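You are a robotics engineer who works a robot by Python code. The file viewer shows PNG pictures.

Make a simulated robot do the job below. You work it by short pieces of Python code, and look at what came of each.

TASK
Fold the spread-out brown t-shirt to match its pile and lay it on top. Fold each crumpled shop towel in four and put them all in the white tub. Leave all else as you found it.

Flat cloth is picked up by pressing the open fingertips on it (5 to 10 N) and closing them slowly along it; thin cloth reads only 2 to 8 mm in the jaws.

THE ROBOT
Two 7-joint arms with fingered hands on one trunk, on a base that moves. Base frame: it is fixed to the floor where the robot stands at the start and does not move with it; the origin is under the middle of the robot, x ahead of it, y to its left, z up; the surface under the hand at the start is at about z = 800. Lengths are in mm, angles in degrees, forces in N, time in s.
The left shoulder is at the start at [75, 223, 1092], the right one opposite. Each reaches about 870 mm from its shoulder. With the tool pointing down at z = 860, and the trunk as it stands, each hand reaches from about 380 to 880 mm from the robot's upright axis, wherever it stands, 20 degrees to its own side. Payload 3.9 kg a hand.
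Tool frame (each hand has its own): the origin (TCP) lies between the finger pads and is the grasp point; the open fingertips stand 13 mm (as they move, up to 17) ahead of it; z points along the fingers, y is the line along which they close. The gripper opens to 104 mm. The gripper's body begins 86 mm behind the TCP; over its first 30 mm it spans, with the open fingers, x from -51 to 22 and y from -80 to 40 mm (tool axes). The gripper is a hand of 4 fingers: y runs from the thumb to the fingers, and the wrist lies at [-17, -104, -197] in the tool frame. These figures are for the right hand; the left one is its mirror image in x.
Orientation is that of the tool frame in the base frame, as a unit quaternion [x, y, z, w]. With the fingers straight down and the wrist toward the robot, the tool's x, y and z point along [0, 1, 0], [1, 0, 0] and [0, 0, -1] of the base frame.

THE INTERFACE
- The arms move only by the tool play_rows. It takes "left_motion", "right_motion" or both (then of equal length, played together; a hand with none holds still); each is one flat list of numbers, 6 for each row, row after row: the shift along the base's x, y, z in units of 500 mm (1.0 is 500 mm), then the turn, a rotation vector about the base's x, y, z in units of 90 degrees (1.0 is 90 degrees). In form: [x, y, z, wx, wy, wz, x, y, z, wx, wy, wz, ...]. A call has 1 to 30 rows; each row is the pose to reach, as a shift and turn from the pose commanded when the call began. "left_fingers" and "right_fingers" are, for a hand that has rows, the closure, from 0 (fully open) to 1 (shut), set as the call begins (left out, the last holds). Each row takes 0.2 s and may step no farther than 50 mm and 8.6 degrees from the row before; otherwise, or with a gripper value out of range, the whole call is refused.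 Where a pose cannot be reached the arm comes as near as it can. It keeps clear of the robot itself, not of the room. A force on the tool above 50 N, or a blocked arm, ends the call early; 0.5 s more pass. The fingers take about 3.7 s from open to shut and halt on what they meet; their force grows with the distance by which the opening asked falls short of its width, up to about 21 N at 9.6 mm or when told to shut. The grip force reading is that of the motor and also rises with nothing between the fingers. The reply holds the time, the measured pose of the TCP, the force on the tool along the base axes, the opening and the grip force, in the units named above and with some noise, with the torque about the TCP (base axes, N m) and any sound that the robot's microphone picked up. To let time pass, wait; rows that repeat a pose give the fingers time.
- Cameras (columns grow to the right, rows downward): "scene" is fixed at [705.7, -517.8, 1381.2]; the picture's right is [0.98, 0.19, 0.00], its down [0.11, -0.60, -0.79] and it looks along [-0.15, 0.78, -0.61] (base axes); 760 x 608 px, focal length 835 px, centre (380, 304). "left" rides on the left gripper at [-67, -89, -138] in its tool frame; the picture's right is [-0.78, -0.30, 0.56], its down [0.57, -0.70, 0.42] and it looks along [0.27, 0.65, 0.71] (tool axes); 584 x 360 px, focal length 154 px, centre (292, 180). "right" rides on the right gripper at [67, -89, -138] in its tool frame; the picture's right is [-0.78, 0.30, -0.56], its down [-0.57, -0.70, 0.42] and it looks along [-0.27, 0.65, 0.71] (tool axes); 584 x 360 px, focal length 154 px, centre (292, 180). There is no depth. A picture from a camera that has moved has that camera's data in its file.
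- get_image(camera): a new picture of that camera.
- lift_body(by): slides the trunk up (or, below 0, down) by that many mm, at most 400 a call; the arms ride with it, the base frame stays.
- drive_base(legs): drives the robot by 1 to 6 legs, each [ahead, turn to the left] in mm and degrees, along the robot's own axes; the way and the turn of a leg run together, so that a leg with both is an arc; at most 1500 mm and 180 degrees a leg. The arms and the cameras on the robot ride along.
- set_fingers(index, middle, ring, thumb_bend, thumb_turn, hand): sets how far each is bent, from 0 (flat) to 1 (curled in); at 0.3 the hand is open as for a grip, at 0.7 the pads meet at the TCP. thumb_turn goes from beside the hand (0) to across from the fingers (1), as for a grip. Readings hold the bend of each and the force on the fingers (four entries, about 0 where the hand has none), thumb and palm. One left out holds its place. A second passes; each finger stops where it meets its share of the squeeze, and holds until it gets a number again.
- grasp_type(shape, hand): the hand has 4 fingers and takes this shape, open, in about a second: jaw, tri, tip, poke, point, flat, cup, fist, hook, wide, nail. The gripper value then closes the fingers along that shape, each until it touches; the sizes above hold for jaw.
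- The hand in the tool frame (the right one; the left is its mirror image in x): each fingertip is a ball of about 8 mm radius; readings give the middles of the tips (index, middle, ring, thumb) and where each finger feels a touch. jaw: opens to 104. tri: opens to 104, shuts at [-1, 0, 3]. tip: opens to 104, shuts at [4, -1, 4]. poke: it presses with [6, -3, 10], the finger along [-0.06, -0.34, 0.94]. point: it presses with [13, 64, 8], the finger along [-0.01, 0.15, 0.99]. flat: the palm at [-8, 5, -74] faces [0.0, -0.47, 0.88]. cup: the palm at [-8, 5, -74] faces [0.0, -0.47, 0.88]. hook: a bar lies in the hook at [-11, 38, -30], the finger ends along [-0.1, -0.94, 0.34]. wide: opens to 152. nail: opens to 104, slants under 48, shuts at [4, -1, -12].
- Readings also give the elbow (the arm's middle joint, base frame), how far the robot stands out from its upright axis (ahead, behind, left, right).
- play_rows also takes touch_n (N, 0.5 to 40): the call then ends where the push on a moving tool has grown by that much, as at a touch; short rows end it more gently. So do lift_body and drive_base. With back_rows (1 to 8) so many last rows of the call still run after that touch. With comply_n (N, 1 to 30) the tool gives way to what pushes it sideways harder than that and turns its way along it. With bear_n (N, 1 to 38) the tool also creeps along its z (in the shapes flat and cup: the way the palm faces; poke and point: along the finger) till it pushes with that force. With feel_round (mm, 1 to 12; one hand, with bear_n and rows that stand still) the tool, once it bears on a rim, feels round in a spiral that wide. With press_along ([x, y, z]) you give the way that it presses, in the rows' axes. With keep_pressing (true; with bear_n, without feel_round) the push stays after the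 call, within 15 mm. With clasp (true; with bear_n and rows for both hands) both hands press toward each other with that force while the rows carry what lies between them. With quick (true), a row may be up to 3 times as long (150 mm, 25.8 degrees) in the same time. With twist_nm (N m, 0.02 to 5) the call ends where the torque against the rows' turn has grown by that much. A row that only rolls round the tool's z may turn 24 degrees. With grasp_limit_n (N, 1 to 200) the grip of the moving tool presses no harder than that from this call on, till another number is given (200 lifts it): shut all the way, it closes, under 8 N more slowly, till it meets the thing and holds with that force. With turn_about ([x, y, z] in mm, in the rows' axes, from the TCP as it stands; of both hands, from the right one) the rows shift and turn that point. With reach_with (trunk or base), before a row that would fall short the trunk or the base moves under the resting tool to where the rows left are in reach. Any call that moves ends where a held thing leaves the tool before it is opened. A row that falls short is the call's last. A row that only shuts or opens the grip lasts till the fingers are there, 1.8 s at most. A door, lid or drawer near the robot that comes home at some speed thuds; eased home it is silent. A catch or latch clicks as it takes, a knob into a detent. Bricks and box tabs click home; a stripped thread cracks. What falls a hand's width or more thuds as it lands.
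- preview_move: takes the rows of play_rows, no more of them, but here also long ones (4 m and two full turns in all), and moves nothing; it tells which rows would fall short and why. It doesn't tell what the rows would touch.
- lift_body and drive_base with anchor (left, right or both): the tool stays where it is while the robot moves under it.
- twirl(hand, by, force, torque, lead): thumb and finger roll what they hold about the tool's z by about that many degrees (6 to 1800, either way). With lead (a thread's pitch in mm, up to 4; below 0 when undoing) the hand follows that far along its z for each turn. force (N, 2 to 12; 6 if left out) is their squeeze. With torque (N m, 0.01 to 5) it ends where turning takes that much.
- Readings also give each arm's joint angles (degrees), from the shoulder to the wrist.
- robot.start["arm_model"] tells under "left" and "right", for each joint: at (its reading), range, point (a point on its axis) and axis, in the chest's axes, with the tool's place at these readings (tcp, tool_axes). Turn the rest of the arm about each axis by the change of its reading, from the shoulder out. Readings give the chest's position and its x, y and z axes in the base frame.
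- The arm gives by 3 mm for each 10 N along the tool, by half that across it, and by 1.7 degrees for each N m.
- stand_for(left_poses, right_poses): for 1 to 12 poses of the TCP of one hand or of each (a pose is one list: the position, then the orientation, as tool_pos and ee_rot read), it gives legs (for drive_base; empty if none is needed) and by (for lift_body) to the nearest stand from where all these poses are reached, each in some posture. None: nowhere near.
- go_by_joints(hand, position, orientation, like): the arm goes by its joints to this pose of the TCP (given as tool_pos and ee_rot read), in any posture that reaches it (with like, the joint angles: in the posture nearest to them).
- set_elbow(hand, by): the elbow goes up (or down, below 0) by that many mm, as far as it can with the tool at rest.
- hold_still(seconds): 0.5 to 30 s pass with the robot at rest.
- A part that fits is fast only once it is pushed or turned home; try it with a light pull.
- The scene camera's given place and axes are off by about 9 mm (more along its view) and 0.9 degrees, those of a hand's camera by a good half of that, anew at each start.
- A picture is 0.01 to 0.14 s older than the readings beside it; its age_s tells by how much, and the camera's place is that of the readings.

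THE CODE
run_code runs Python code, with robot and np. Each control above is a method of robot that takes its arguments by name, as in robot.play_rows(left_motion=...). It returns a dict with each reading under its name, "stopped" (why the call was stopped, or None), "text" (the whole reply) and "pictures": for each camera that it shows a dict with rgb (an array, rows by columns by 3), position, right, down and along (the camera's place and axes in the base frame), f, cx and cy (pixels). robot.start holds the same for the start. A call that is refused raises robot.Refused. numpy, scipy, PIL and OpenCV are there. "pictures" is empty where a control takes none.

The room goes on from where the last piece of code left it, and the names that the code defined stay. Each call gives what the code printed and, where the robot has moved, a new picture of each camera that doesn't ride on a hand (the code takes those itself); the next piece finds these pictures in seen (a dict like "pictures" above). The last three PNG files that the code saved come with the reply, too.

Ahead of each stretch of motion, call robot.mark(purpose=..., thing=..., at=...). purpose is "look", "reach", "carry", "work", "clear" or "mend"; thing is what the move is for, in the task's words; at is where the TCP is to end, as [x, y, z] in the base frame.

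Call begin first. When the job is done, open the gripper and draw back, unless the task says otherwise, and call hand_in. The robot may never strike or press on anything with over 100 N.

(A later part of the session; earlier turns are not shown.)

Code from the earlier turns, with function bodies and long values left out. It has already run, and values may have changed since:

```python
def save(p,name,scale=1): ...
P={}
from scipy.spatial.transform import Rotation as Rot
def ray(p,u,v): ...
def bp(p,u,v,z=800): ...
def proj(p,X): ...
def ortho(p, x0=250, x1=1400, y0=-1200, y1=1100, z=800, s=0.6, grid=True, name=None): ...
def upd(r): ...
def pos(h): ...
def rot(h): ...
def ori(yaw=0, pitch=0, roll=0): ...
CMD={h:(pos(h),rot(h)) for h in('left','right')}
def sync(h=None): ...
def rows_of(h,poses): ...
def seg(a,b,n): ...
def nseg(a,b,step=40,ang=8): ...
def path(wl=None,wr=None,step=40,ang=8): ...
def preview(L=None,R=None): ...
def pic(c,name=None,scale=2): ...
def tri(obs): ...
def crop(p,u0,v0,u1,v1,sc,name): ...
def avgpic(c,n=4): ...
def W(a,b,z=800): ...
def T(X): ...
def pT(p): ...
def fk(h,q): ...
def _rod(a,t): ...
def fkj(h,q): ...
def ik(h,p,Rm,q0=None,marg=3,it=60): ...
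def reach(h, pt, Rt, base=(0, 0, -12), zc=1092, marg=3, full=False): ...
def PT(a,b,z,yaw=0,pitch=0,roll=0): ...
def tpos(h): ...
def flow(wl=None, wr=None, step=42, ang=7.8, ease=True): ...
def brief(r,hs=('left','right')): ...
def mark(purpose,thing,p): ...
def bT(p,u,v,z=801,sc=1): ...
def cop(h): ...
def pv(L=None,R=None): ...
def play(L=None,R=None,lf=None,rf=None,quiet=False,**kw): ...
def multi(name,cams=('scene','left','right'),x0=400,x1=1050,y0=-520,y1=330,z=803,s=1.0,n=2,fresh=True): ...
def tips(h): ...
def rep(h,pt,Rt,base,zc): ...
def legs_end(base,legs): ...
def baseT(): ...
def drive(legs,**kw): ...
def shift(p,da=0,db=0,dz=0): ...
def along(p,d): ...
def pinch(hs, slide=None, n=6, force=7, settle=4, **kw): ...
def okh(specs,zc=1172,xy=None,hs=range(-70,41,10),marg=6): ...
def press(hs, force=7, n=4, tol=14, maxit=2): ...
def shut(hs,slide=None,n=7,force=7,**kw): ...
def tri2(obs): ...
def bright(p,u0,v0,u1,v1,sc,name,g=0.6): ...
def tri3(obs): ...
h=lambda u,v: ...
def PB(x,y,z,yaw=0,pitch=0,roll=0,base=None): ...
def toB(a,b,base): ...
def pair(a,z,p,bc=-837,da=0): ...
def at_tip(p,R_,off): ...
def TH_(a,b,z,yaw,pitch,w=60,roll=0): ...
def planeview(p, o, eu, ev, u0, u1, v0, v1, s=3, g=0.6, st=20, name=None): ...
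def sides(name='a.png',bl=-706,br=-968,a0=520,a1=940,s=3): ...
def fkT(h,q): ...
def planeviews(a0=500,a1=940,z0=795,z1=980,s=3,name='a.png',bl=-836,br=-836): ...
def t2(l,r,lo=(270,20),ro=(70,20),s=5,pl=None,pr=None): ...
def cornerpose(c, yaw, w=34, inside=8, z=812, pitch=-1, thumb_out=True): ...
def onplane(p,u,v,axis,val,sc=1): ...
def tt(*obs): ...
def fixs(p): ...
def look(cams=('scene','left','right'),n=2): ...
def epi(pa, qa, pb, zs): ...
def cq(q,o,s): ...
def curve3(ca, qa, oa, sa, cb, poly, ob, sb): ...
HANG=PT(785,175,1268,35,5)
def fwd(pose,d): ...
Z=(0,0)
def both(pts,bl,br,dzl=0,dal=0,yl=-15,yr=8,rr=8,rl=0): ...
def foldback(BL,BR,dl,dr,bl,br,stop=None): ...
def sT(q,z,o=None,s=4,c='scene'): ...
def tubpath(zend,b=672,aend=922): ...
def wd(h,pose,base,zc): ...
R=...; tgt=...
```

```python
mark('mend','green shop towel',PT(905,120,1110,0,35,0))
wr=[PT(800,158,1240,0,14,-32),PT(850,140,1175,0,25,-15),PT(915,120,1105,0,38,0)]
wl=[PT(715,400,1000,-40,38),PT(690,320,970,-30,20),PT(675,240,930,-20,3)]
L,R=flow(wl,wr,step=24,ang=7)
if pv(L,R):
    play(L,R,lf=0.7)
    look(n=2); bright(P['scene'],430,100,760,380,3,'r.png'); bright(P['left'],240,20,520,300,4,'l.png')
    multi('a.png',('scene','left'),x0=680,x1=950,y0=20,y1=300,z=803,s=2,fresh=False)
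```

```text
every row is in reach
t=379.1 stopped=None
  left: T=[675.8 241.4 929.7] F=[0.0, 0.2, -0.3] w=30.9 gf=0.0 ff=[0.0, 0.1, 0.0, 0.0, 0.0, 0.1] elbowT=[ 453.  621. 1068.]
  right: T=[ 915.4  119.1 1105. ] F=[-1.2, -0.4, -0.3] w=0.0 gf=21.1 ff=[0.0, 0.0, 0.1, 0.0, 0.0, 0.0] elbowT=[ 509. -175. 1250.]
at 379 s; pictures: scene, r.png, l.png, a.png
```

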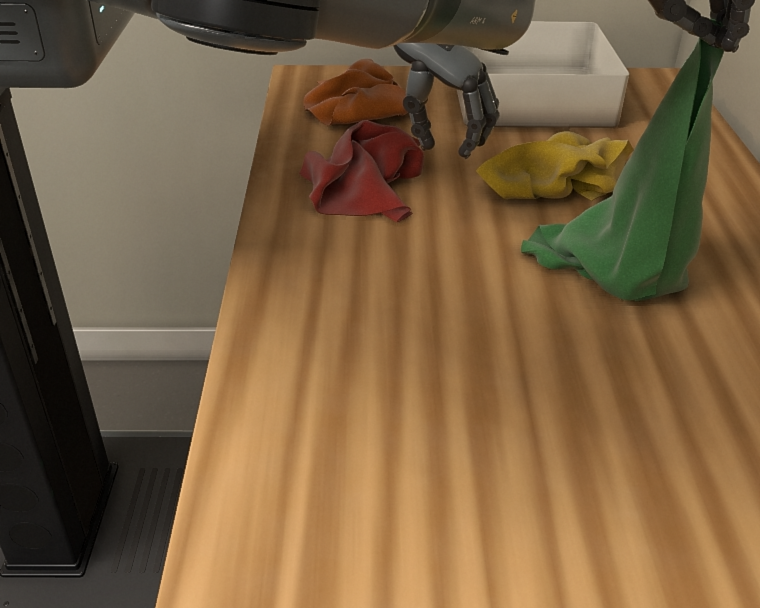

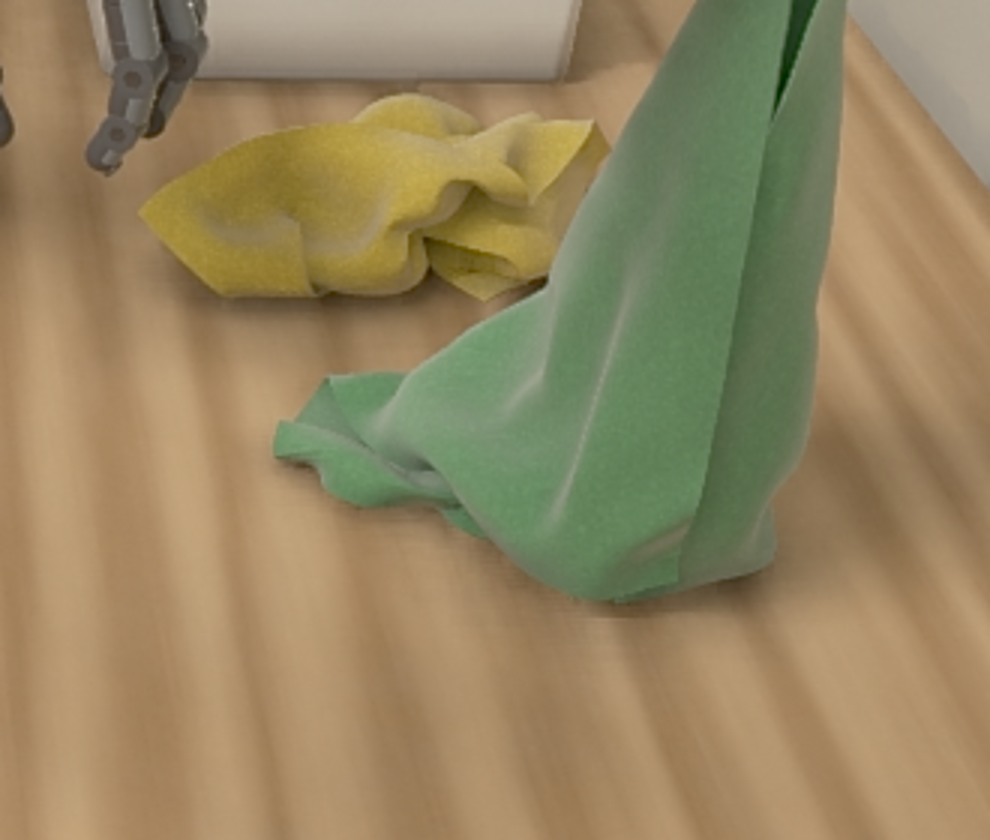

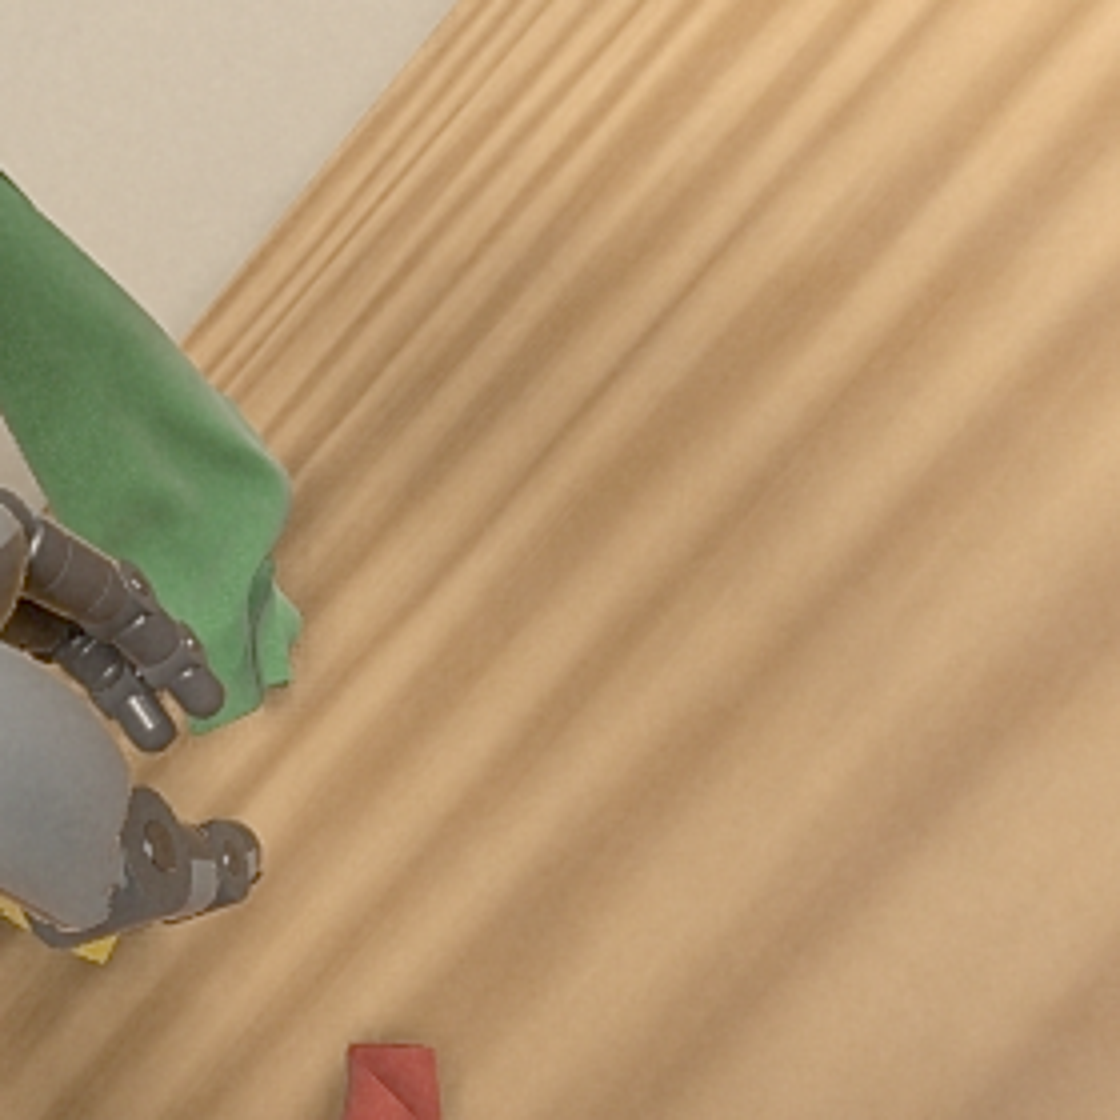

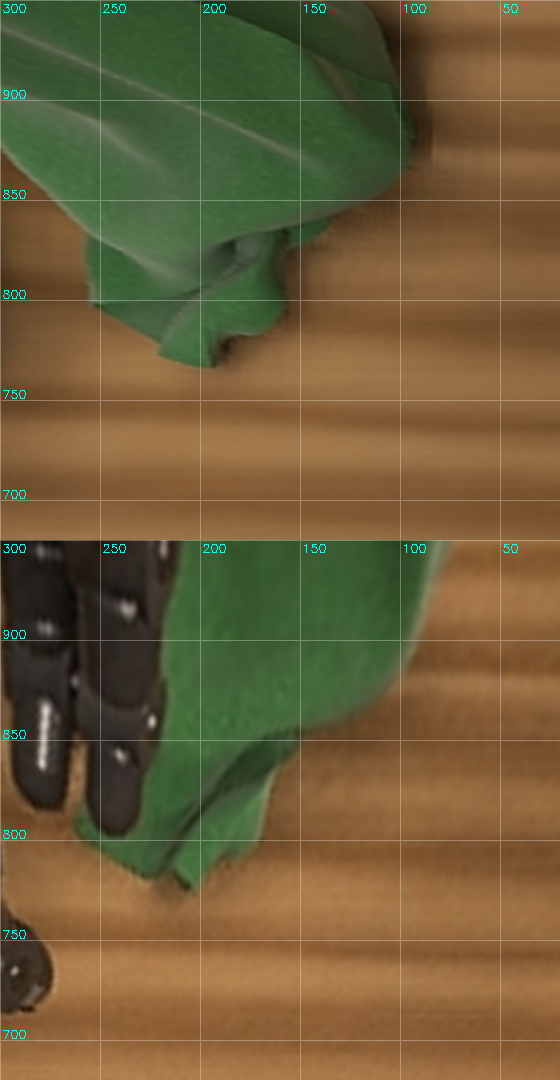

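```python
pa=PT(790,208,816,-30,0)
mark('mend','green shop towel',pa)
L,R=flow([PT(760,220,875,-28,0),pa],None,step=32)
if pv(L,None):
    play(L,None,lf=0.55)
    play([CMD['left']]*2,None,bear_n=6)
    shut(['left'],n=8,force=6)
    wl=[PT(790,225,870,-35,5),PT(790,320,1020,-55,25),PT(790,400,1130,-70,45)]
    wr=[PT(895,105,1120,0,32,5),PT(830,50,1140,0,18,25),PT(790,10,1140,0,8,42)]
    L,R=flow(wl,wr,step=32)
    print([int(np.linalg.norm(l[0]-r[0])) for l,r in zip(L,R)])
    if pv(L,R):
        play(L,R); robot.hold_still(seconds=0.5)
        look(n=1); save(P['left'],'l.png',2); save(P['right'],'r.png',2)
```

```text
every row is in reach
t=381.3 stopped=None
  left: T=[791.  208.8 816. ] F=[0.2, 0.3, -0.3] w=46.3 gf=0.0 ff=[0.0, 0.1, 0.1, 0.0, 0.0, 0.0] elbowT=[ 494.  548. 1058.]
t=382.0 stopped=None
  left: T=[790.6 208.5 811.1] F=[0.0, 0.6, 1.7] w=46.4 gf=0.1 ff=[0.0, 0.1, 0.1, 0.1, 0.0, 0.0] elbowT=[ 493.  548. 1056.]
t=385.3 stopped=None
  left: T=[791.  208.1 809.9] F=[0.9, -0.4, 6.9] w=0.0 gf=20.7 ff=[0.1, 0.1, 0.1, 0.0, 0.0, 0.0] elbowT=[ 493.  547. 1055.]
{'left': array([-5.,  9.])}
[324, 306, 289, 279, 275, 277, 284, 295, 310, 328, 351, 376, 390]
every row is in reach
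t=388.9 stopped=None
  left: T=[ 789.7  401.  1129.5] F=[-0.2, 0.1, -1.0] w=0.0 gf=21.2 ff=[0.1, 0.0, 0.0, 0.1, 0.0, 0.2] elbowT=[ 398.  705. 1158.]
  right: T=[ 789.8    9.4 1140.4] F=[-0.6, 0.1, 0.0] w=0.0 gf=20.9 ff=[0.0, 0.1, 0.1, 0.1, 0.0, 0.0] elbowT=[ 340. -265. 1321.]
at 390 s; pictures: scene, l.png, r.png
```

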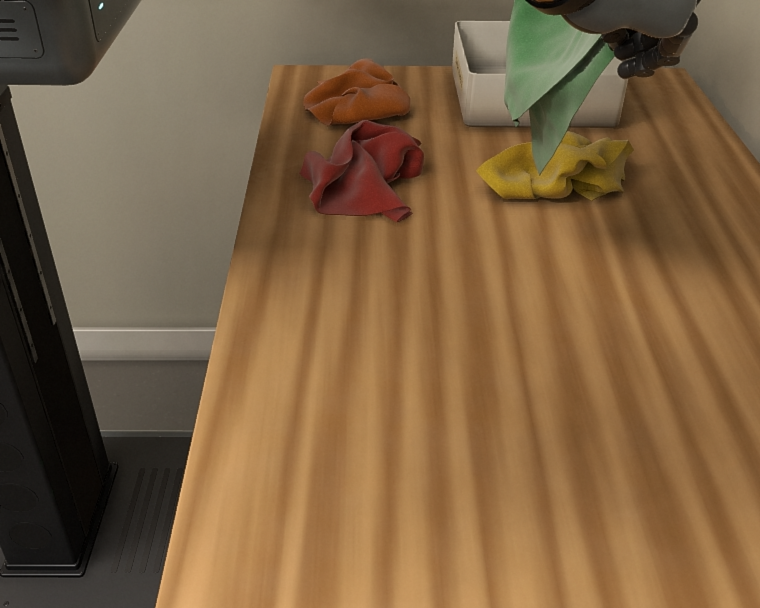

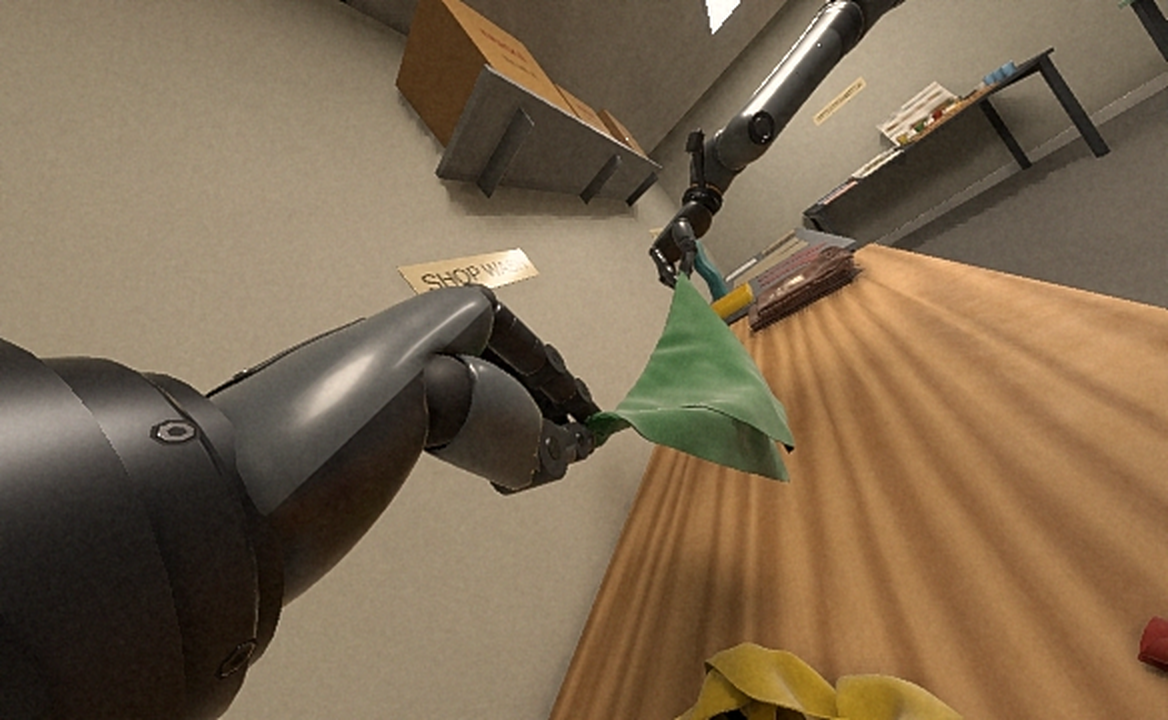

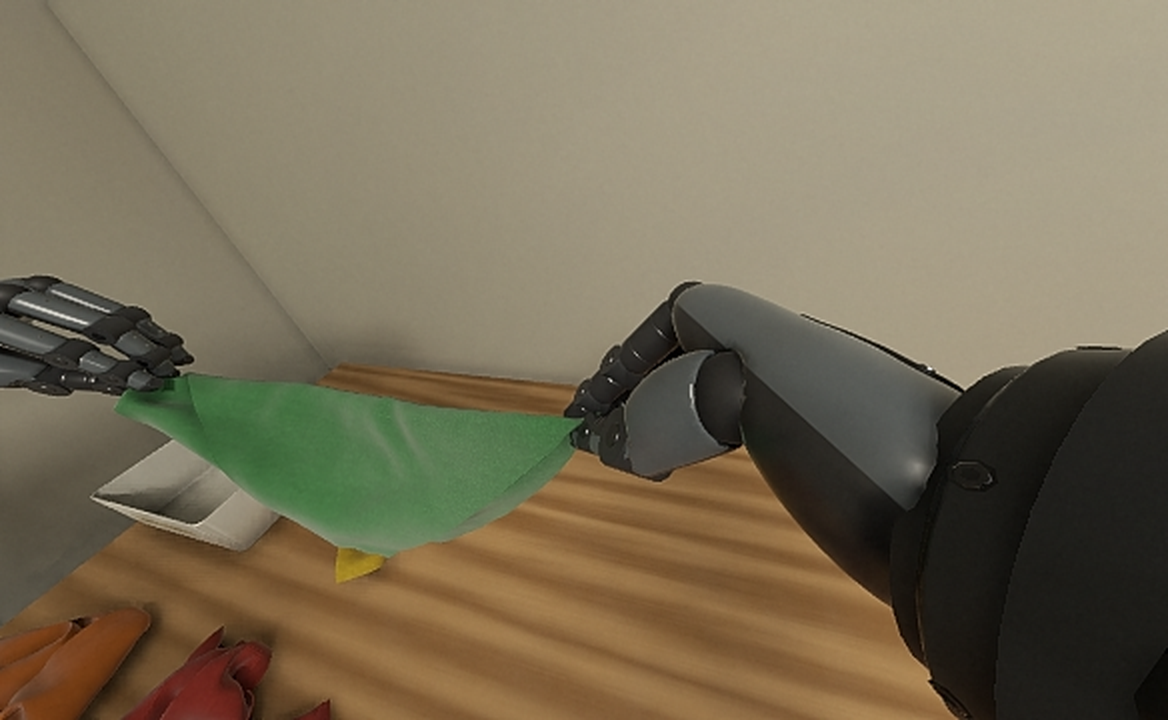

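```python
mark('mend','green shop towel',HANG)
L,R=flow([PT(788,330,1210,-55,38),PT(785,240,1268,-35,28)],[PT(785,35,1030,-10,5,52),PT(780,70,940,-20,3,62)],step=36)
print([int(np.linalg.norm(l[0]-r[0])) for l,r in zip(L,R)])
pre=fwd(PT(726,129,994,-40,0,72),-115)
if pv(L,R):
    play(L,R)
    L,R=flow([PT(785,215,1270,-10,18),HANG],[PT(740,30,945,-28,2,66),pre],step=30)
    L=[CMD['left']]*3+L; R=[CMD['right']]*3+R
    if pv(L,R):
        r=play(L,R,rf=0.66)
        robot.hold_still(seconds=1.0)
        look(n=2); bright(P['scene'],420,0,680,250,4,'a.png'); bright(P['right'],130,60,430,330,4,'r.png'); save(P['left'],'l.png',2)
```

```text
[379, 362, 351, 345, 346, 352, 362, 369]
every row is in reach
t=392.5 stopped=None
  left: T=[ 784.7  241.5 1266.7] F=[0.1, 0.3, -0.7] w=0.0 gf=21.0 ff=[0.0, 0.0, 0.1, 0.0, 0.1, 0.0] elbowT=[ 481.  657. 1291.]
  right: T=[779.5  69.9 940.2] F=[-0.6, 0.2, 0.2] w=0.0 gf=20.7 ff=[0.0, 0.1, 0.1, 0.1, 0.0, 0.0] elbowT=[ 313. -229. 1060.]
every row is in reach
t=396.8 stopped=None
  left: T=[ 784.5  174.2 1268.2] F=[-0.3, 0.6, 0.0] w=0.0 gf=21.1 ff=[0.0, 0.0, 0.0, 0.1, 0.1, 0.1] elbowT=[ 545.  439. 1384.]
  right: T=[ 655.5   45.  1029.6] F=[-0.9, 0.3, -0.7] w=34.4 gf=0.0 ff=[0.1, 0.1, 0.0, 0.1, 0.1, 0.0] elbowT=[ 143. -185. 1037.]
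at 399 s; pictures: scene, a.png, r.png, l.png
```

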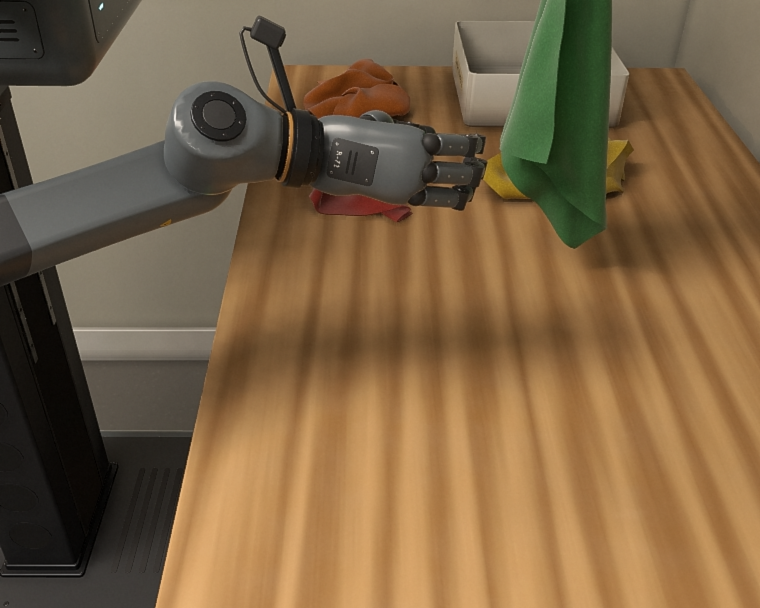

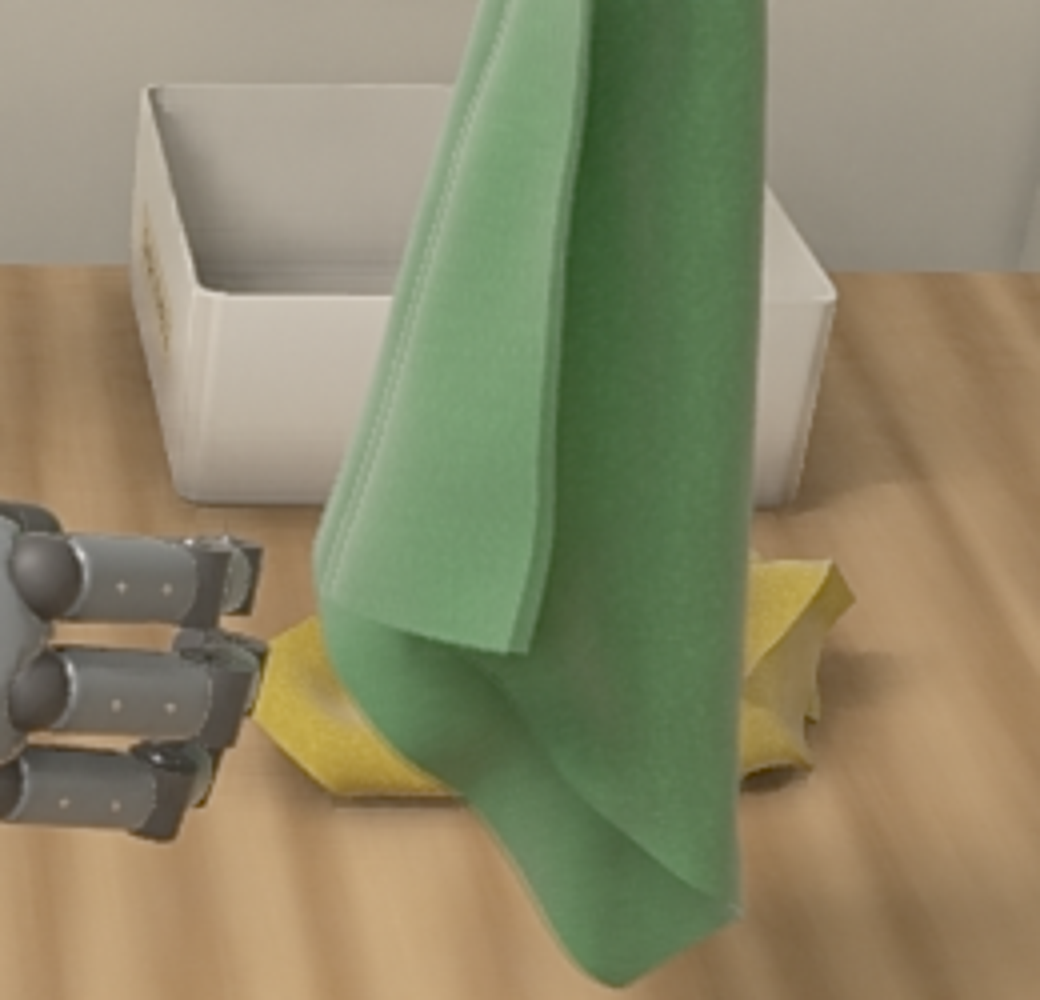

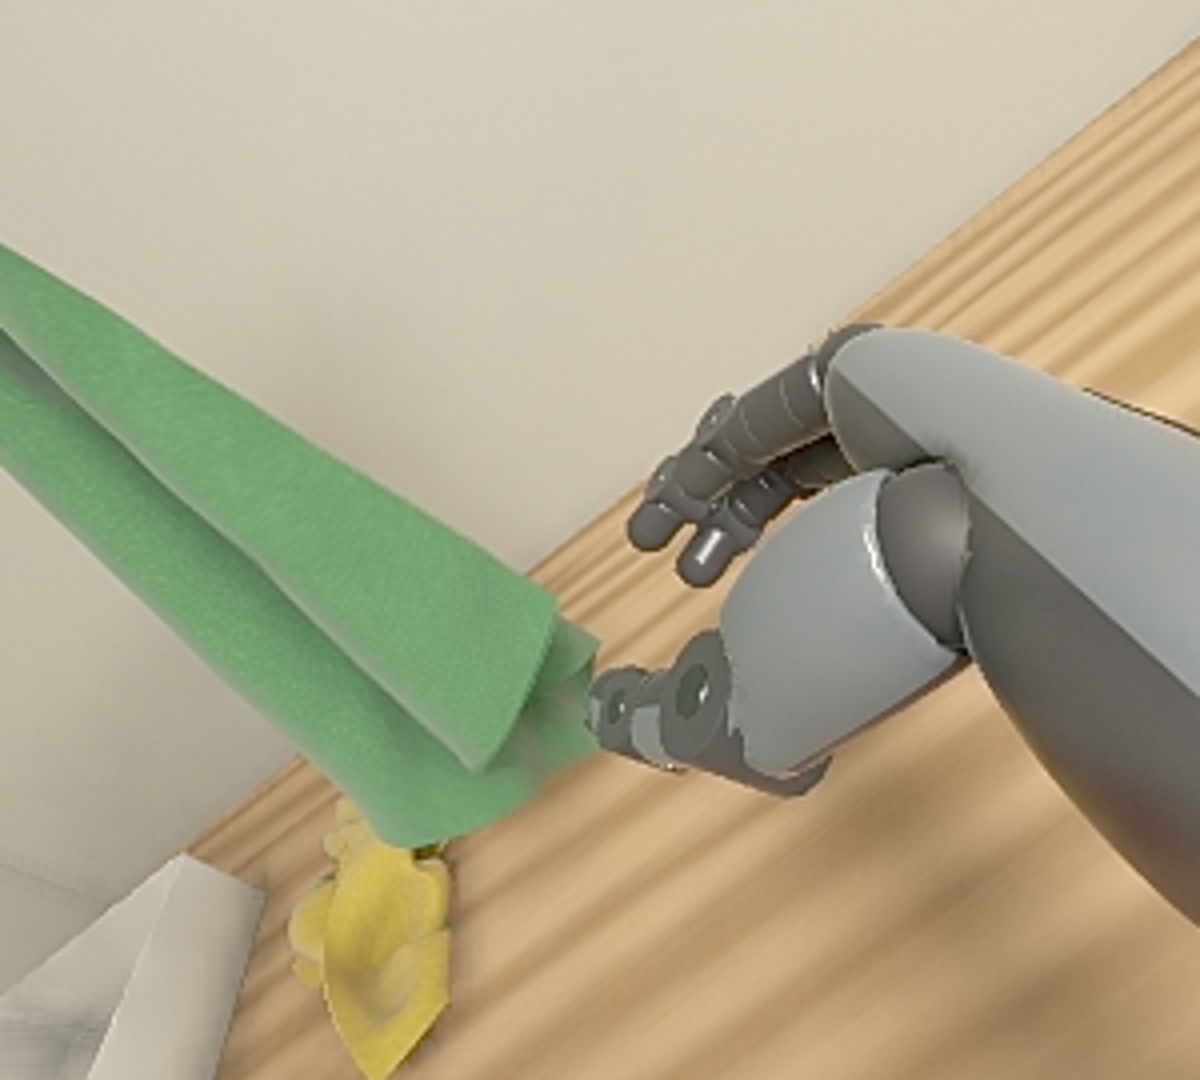

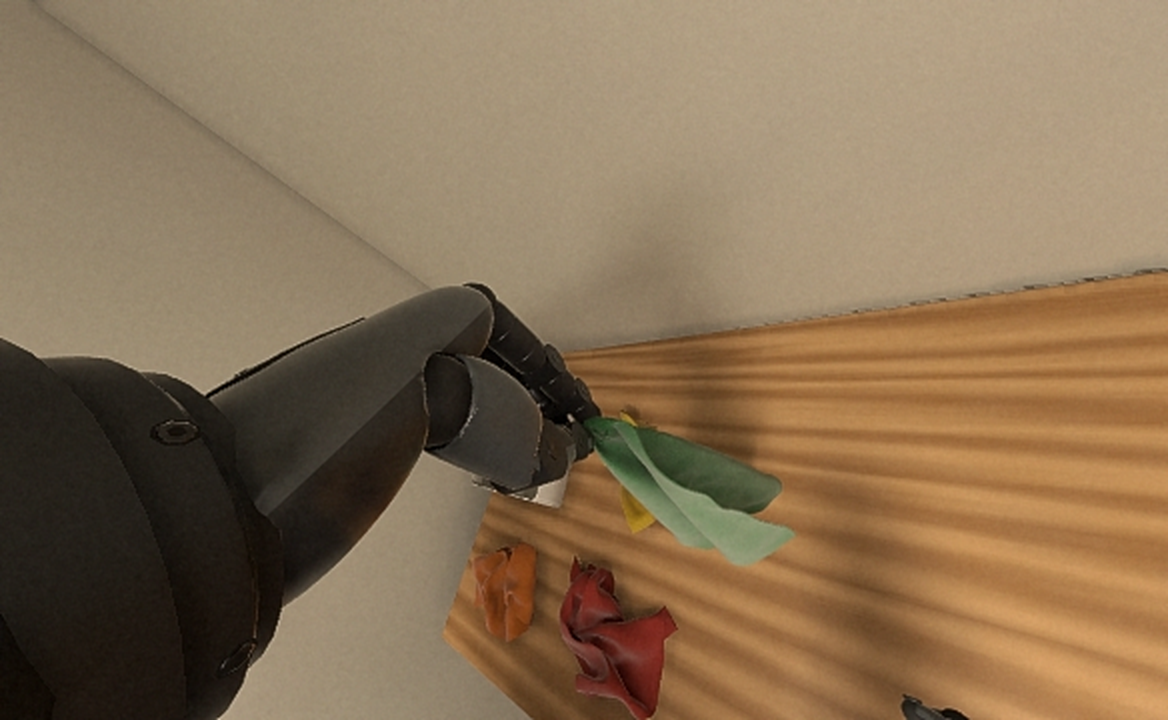

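```python
so,ro=(420,0),(130,60)
Bc=tt(('scene',(522,652),so,4),('right',(557,598),ro,4),('left',(795,535),Z,2)); print(Bc)
print(tt(('scene',(322,595),so,4),('right',(478,772),ro,4),('left',(745,565),Z,2)))
H2=PT(760,175,1268,-25,5)
v=Rot.from_euler('z',-60,degrees=True).apply(Bc[0]-tpos('left')); Bp=np.array([760,175,1268])+v; print(Bp)
g0=PT(Bp[0],Bp[1]+20,Bp[2]+10,-10,0,72); pre=fwd(g0,-90)
mark('reach','green shop towel second corner',g0)
L,R=flow([H2],[pre],step=38,ang=7)
if pv(L+[L[-1]]*3,R+seg(pre,g0,3)):
    play(L,R); robot.hold_still(seconds=1.0)
    look(n=2); bright(P['scene'],420,0,680,250,4,'a.png'); bright(P['right'],130,60,430,330,4,'r.png'); bright(P['left'],270,170,470,350,5,'l.png')
```

```text
(array([770., 102., 977.]), [[4.7, -2.5], [0.1, 1.8], [1.4, 1.7]])
(array([726., 160., 962.]), [[3.2, -0.6], [3.4, -2.6], [-3.2, 2.1]])
[690.22296585 151.45736835 976.8       ]
every row is in reach
t=401.7 stopped=None
  left: T=[ 760.3  174.4 1268.1] F=[0.0, 0.1, -0.8] w=0.0 gf=20.9 ff=[0.0, 0.0, 0.1, 0.0, 0.0, 0.0] elbowT=[ 533.  556. 1357.]
  right: T=[ 674.7   86.4 1014.9] F=[-0.3, -0.1, 0.0] w=34.4 gf=0.1 ff=[0.0, 0.0, 0.0, 0.0, 0.1, 0.0] elbowT=[ 246. -264. 1116.]
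at 404 s; pictures: scene, a.png, r.png, l.png
```

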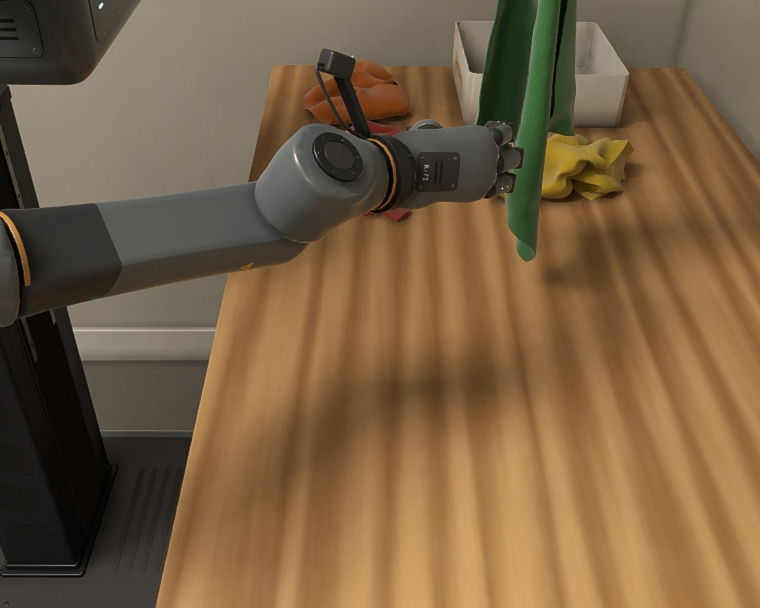

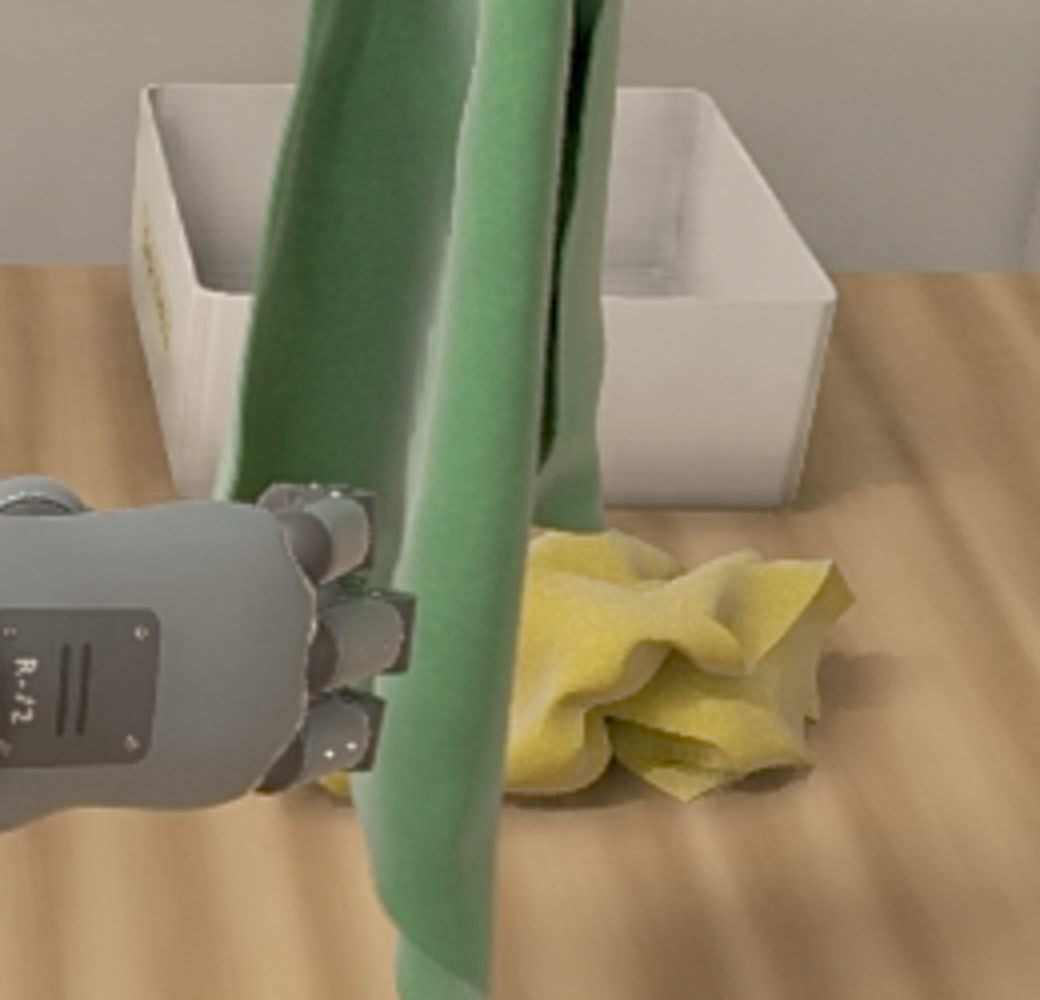

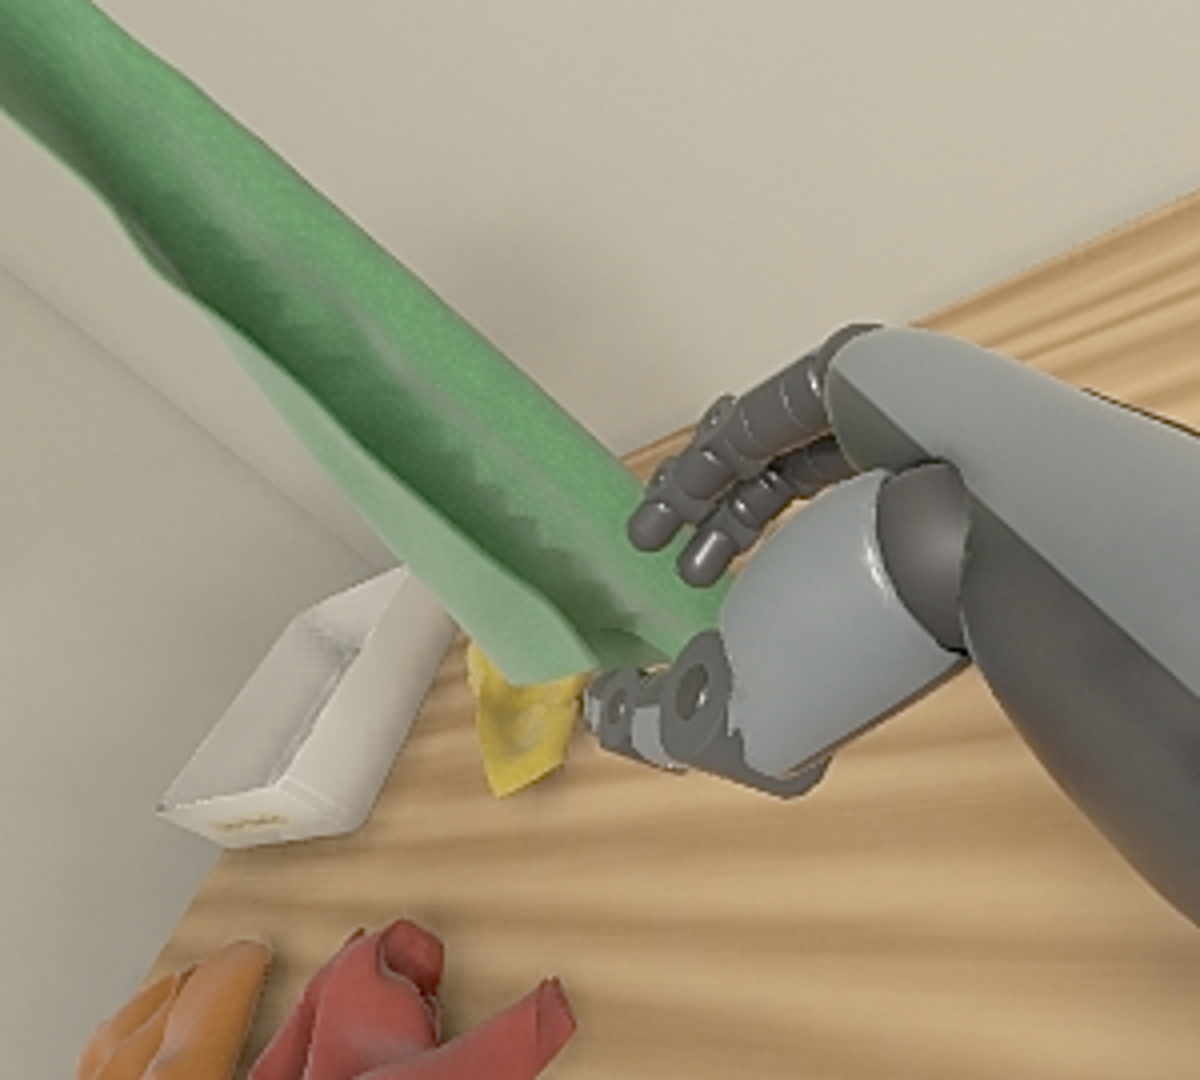

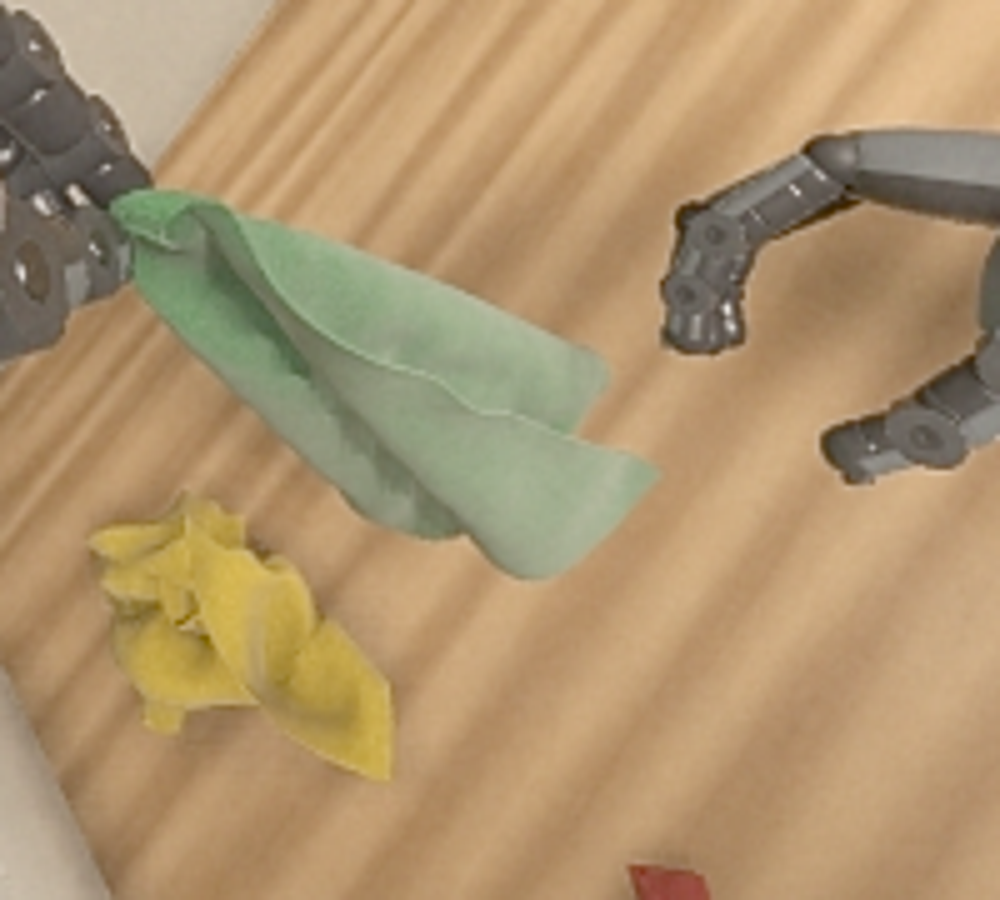

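```python
ro,lo=(130,60),(270,170)
Bc=tt(('right',(597,667),ro,4),('left',(660,474),lo,5)); print(Bc, tt(('right',(520,685),ro,4),('left',(535,578),lo,5)))
def gopose(B,yaw,roll=72,depth=18,up=13,side=0):
    p,R_=PT(*B,yaw,0,roll); zd=T(R_.apply([0,0,1])); zd[2]=0; zd/=np.linalg.norm(zd); yd=T(R_.apply([0,1,0]))
    q=np.array(B,float)+zd*depth+yd*side+[0,0,up]; return PT(*q,yaw,0,roll)
g1=gopose(Bc[0],-5); print(np.round(T(g1[0])))
L,R=flow(None,[shift(g1,-4,-35,8),g1],step=24)
if pv(None,R):
    play(None,R)
    look(n=1); bright(P['right'],200,110,390,300,5,'r.png'); bright(P['left'],330,200,470,330,7,'l.png')
```

```text
(array([692., 141., 977.]), [[0.6, -1.1], [0.5, 1.0]]) (array([710., 209., 956.]), [[0.3, -0.5], [0.2, 0.5]])
[694. 159. 990.]
every row is in reach
t=407.6 stopped=None
  right: T=[693.6 159.  990.1] F=[-0.3, -0.2, 0.2] w=34.4 gf=0.1 ff=[0.0, 0.0, 0.0, 0.0, 0.0, 0.0] elbowT=[ 306. -242. 1078.]
at 408 s; pictures: scene, r.png, l.png
```

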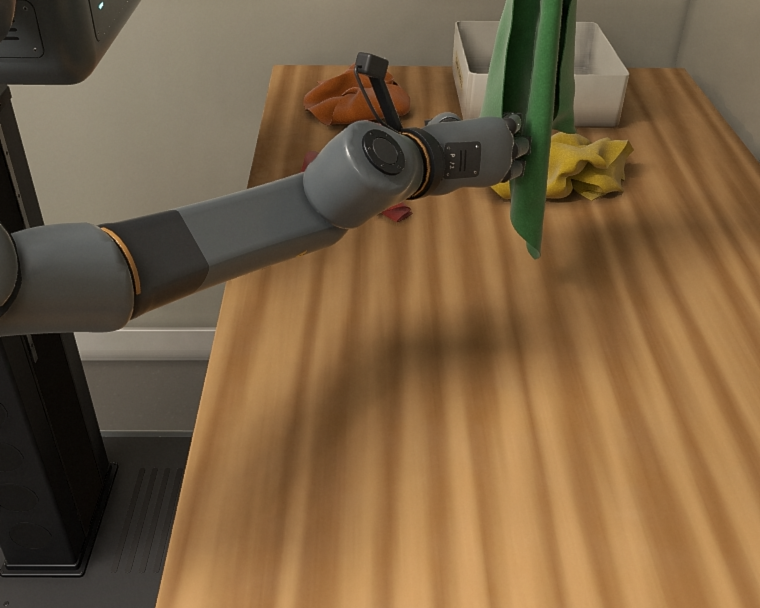

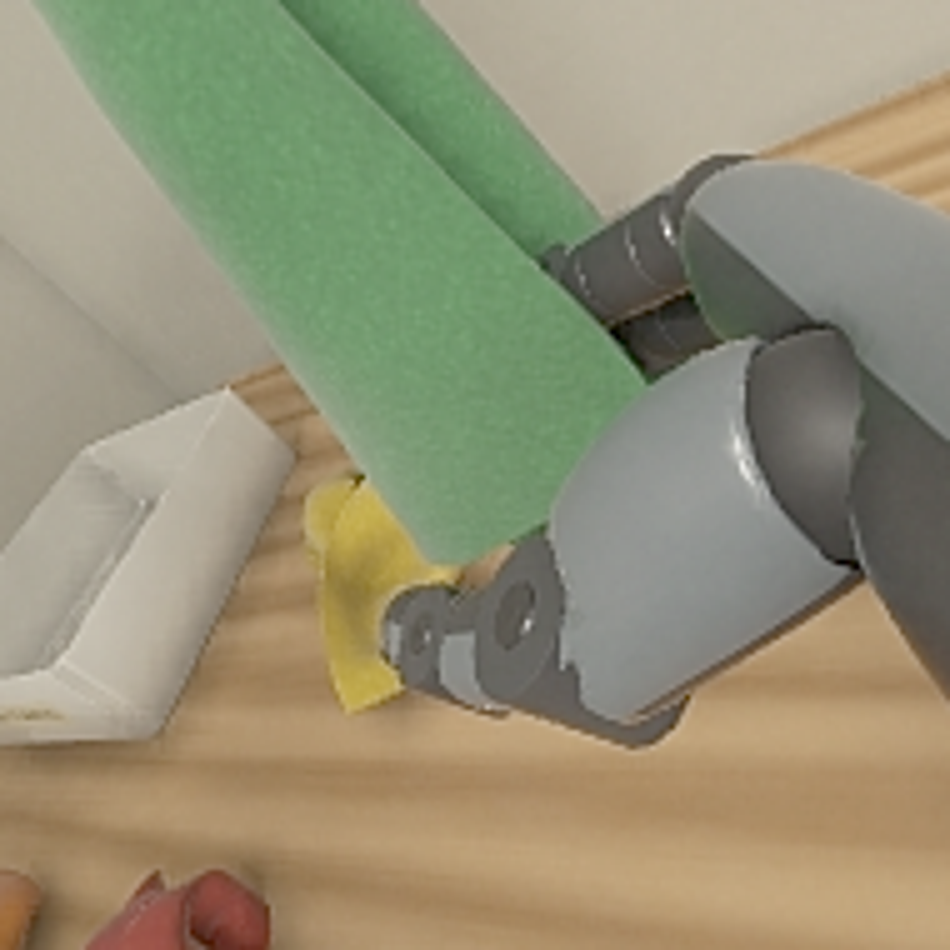

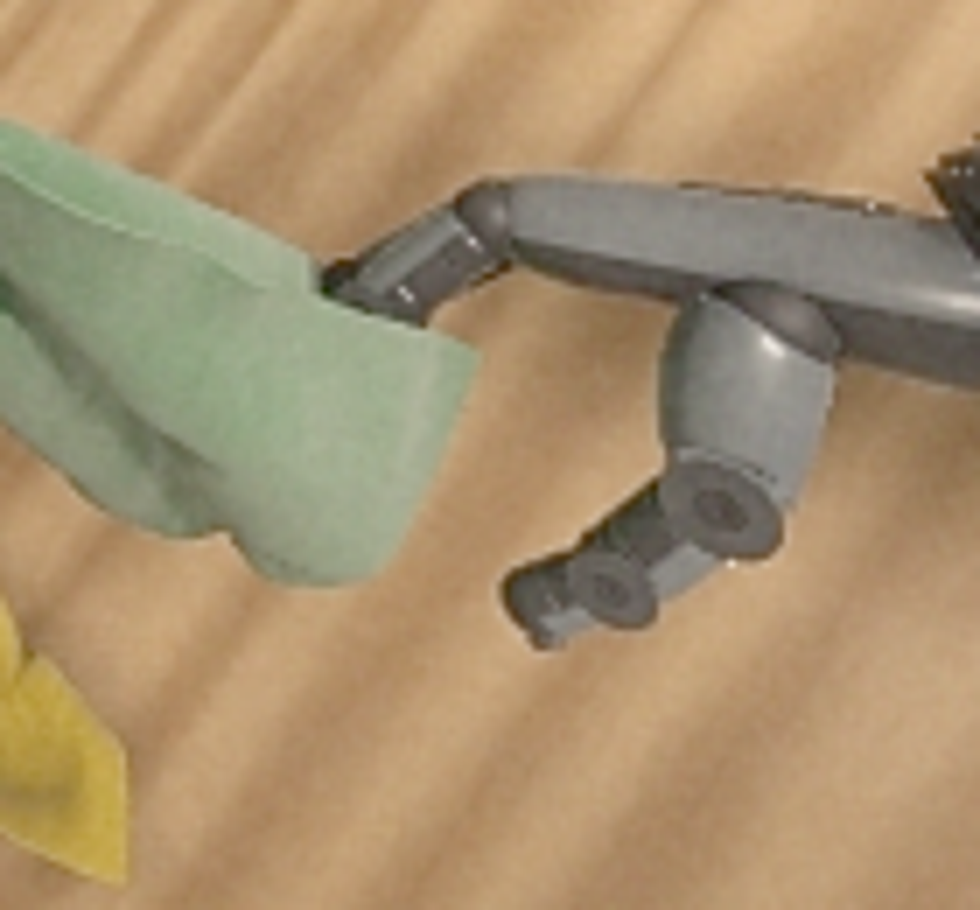

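```python
e=fwd(along(CMD['right'],12),-7)
play(None,seg(CMD['right'],e,4)+[e]*3,rf=1)
print(np.linalg.norm(pos('left')-pos('right')))
mark('work','green shop towel',PT(885,-50,1150,8,15,8))
wl=[PT(790,195,1240,-20,8),PT(845,215,1190,-12,12),PT(885,225,1150,-5,15)]
wr=[PT(750,85,1030,-2,5,58),PT(830,-5,1090,2,10,32),PT(885,-48,1150,5,15,8)]
L,R=flow(wl,wr,step=32,ang=7.5)
print([int(np.linalg.norm(l[0]-r[0])) for l,r in zip(L,R)])
if pv(L,R):
    play(L,R); robot.hold_still(seconds=0.5)
    look(n=1); save(P['left'],'l.png',2); save(P['right'],'r.png',2)
```

```text
t=412.9 stopped=None
  right: T=[704.6 151.  992.6] F=[-0.5, 0.0, 0.3] w=0.0 gf=21.0 ff=[0.1, 0.1, 0.1, 0.0, 0.0, 0.1] elbowT=[ 314. -245. 1084.]
281.8573043225952
[273, 257, 245, 236, 232, 232, 236, 242, 248, 257, 267, 273]
every row is in reach
t=416.6 stopped=None
  left: T=[ 885.4  224.6 1150.1] F=[0.3, 0.2, -0.3] w=0.0 gf=21.7 ff=[0.0, 0.0, 0.0, 0.0, 0.0, 0.0] elbowT=[ 552.  555. 1292.]
  right: T=[ 884.8  -48.1 1149.9] F=[-0.6, -0.4, -0.6] w=0.0 gf=21.4 ff=[0.0, 0.1, 0.0, 0.0, 0.0, 0.0] elbowT=[ 412. -198. 1406.]
at 418 s; pictures: scene, l.png, r.png
```

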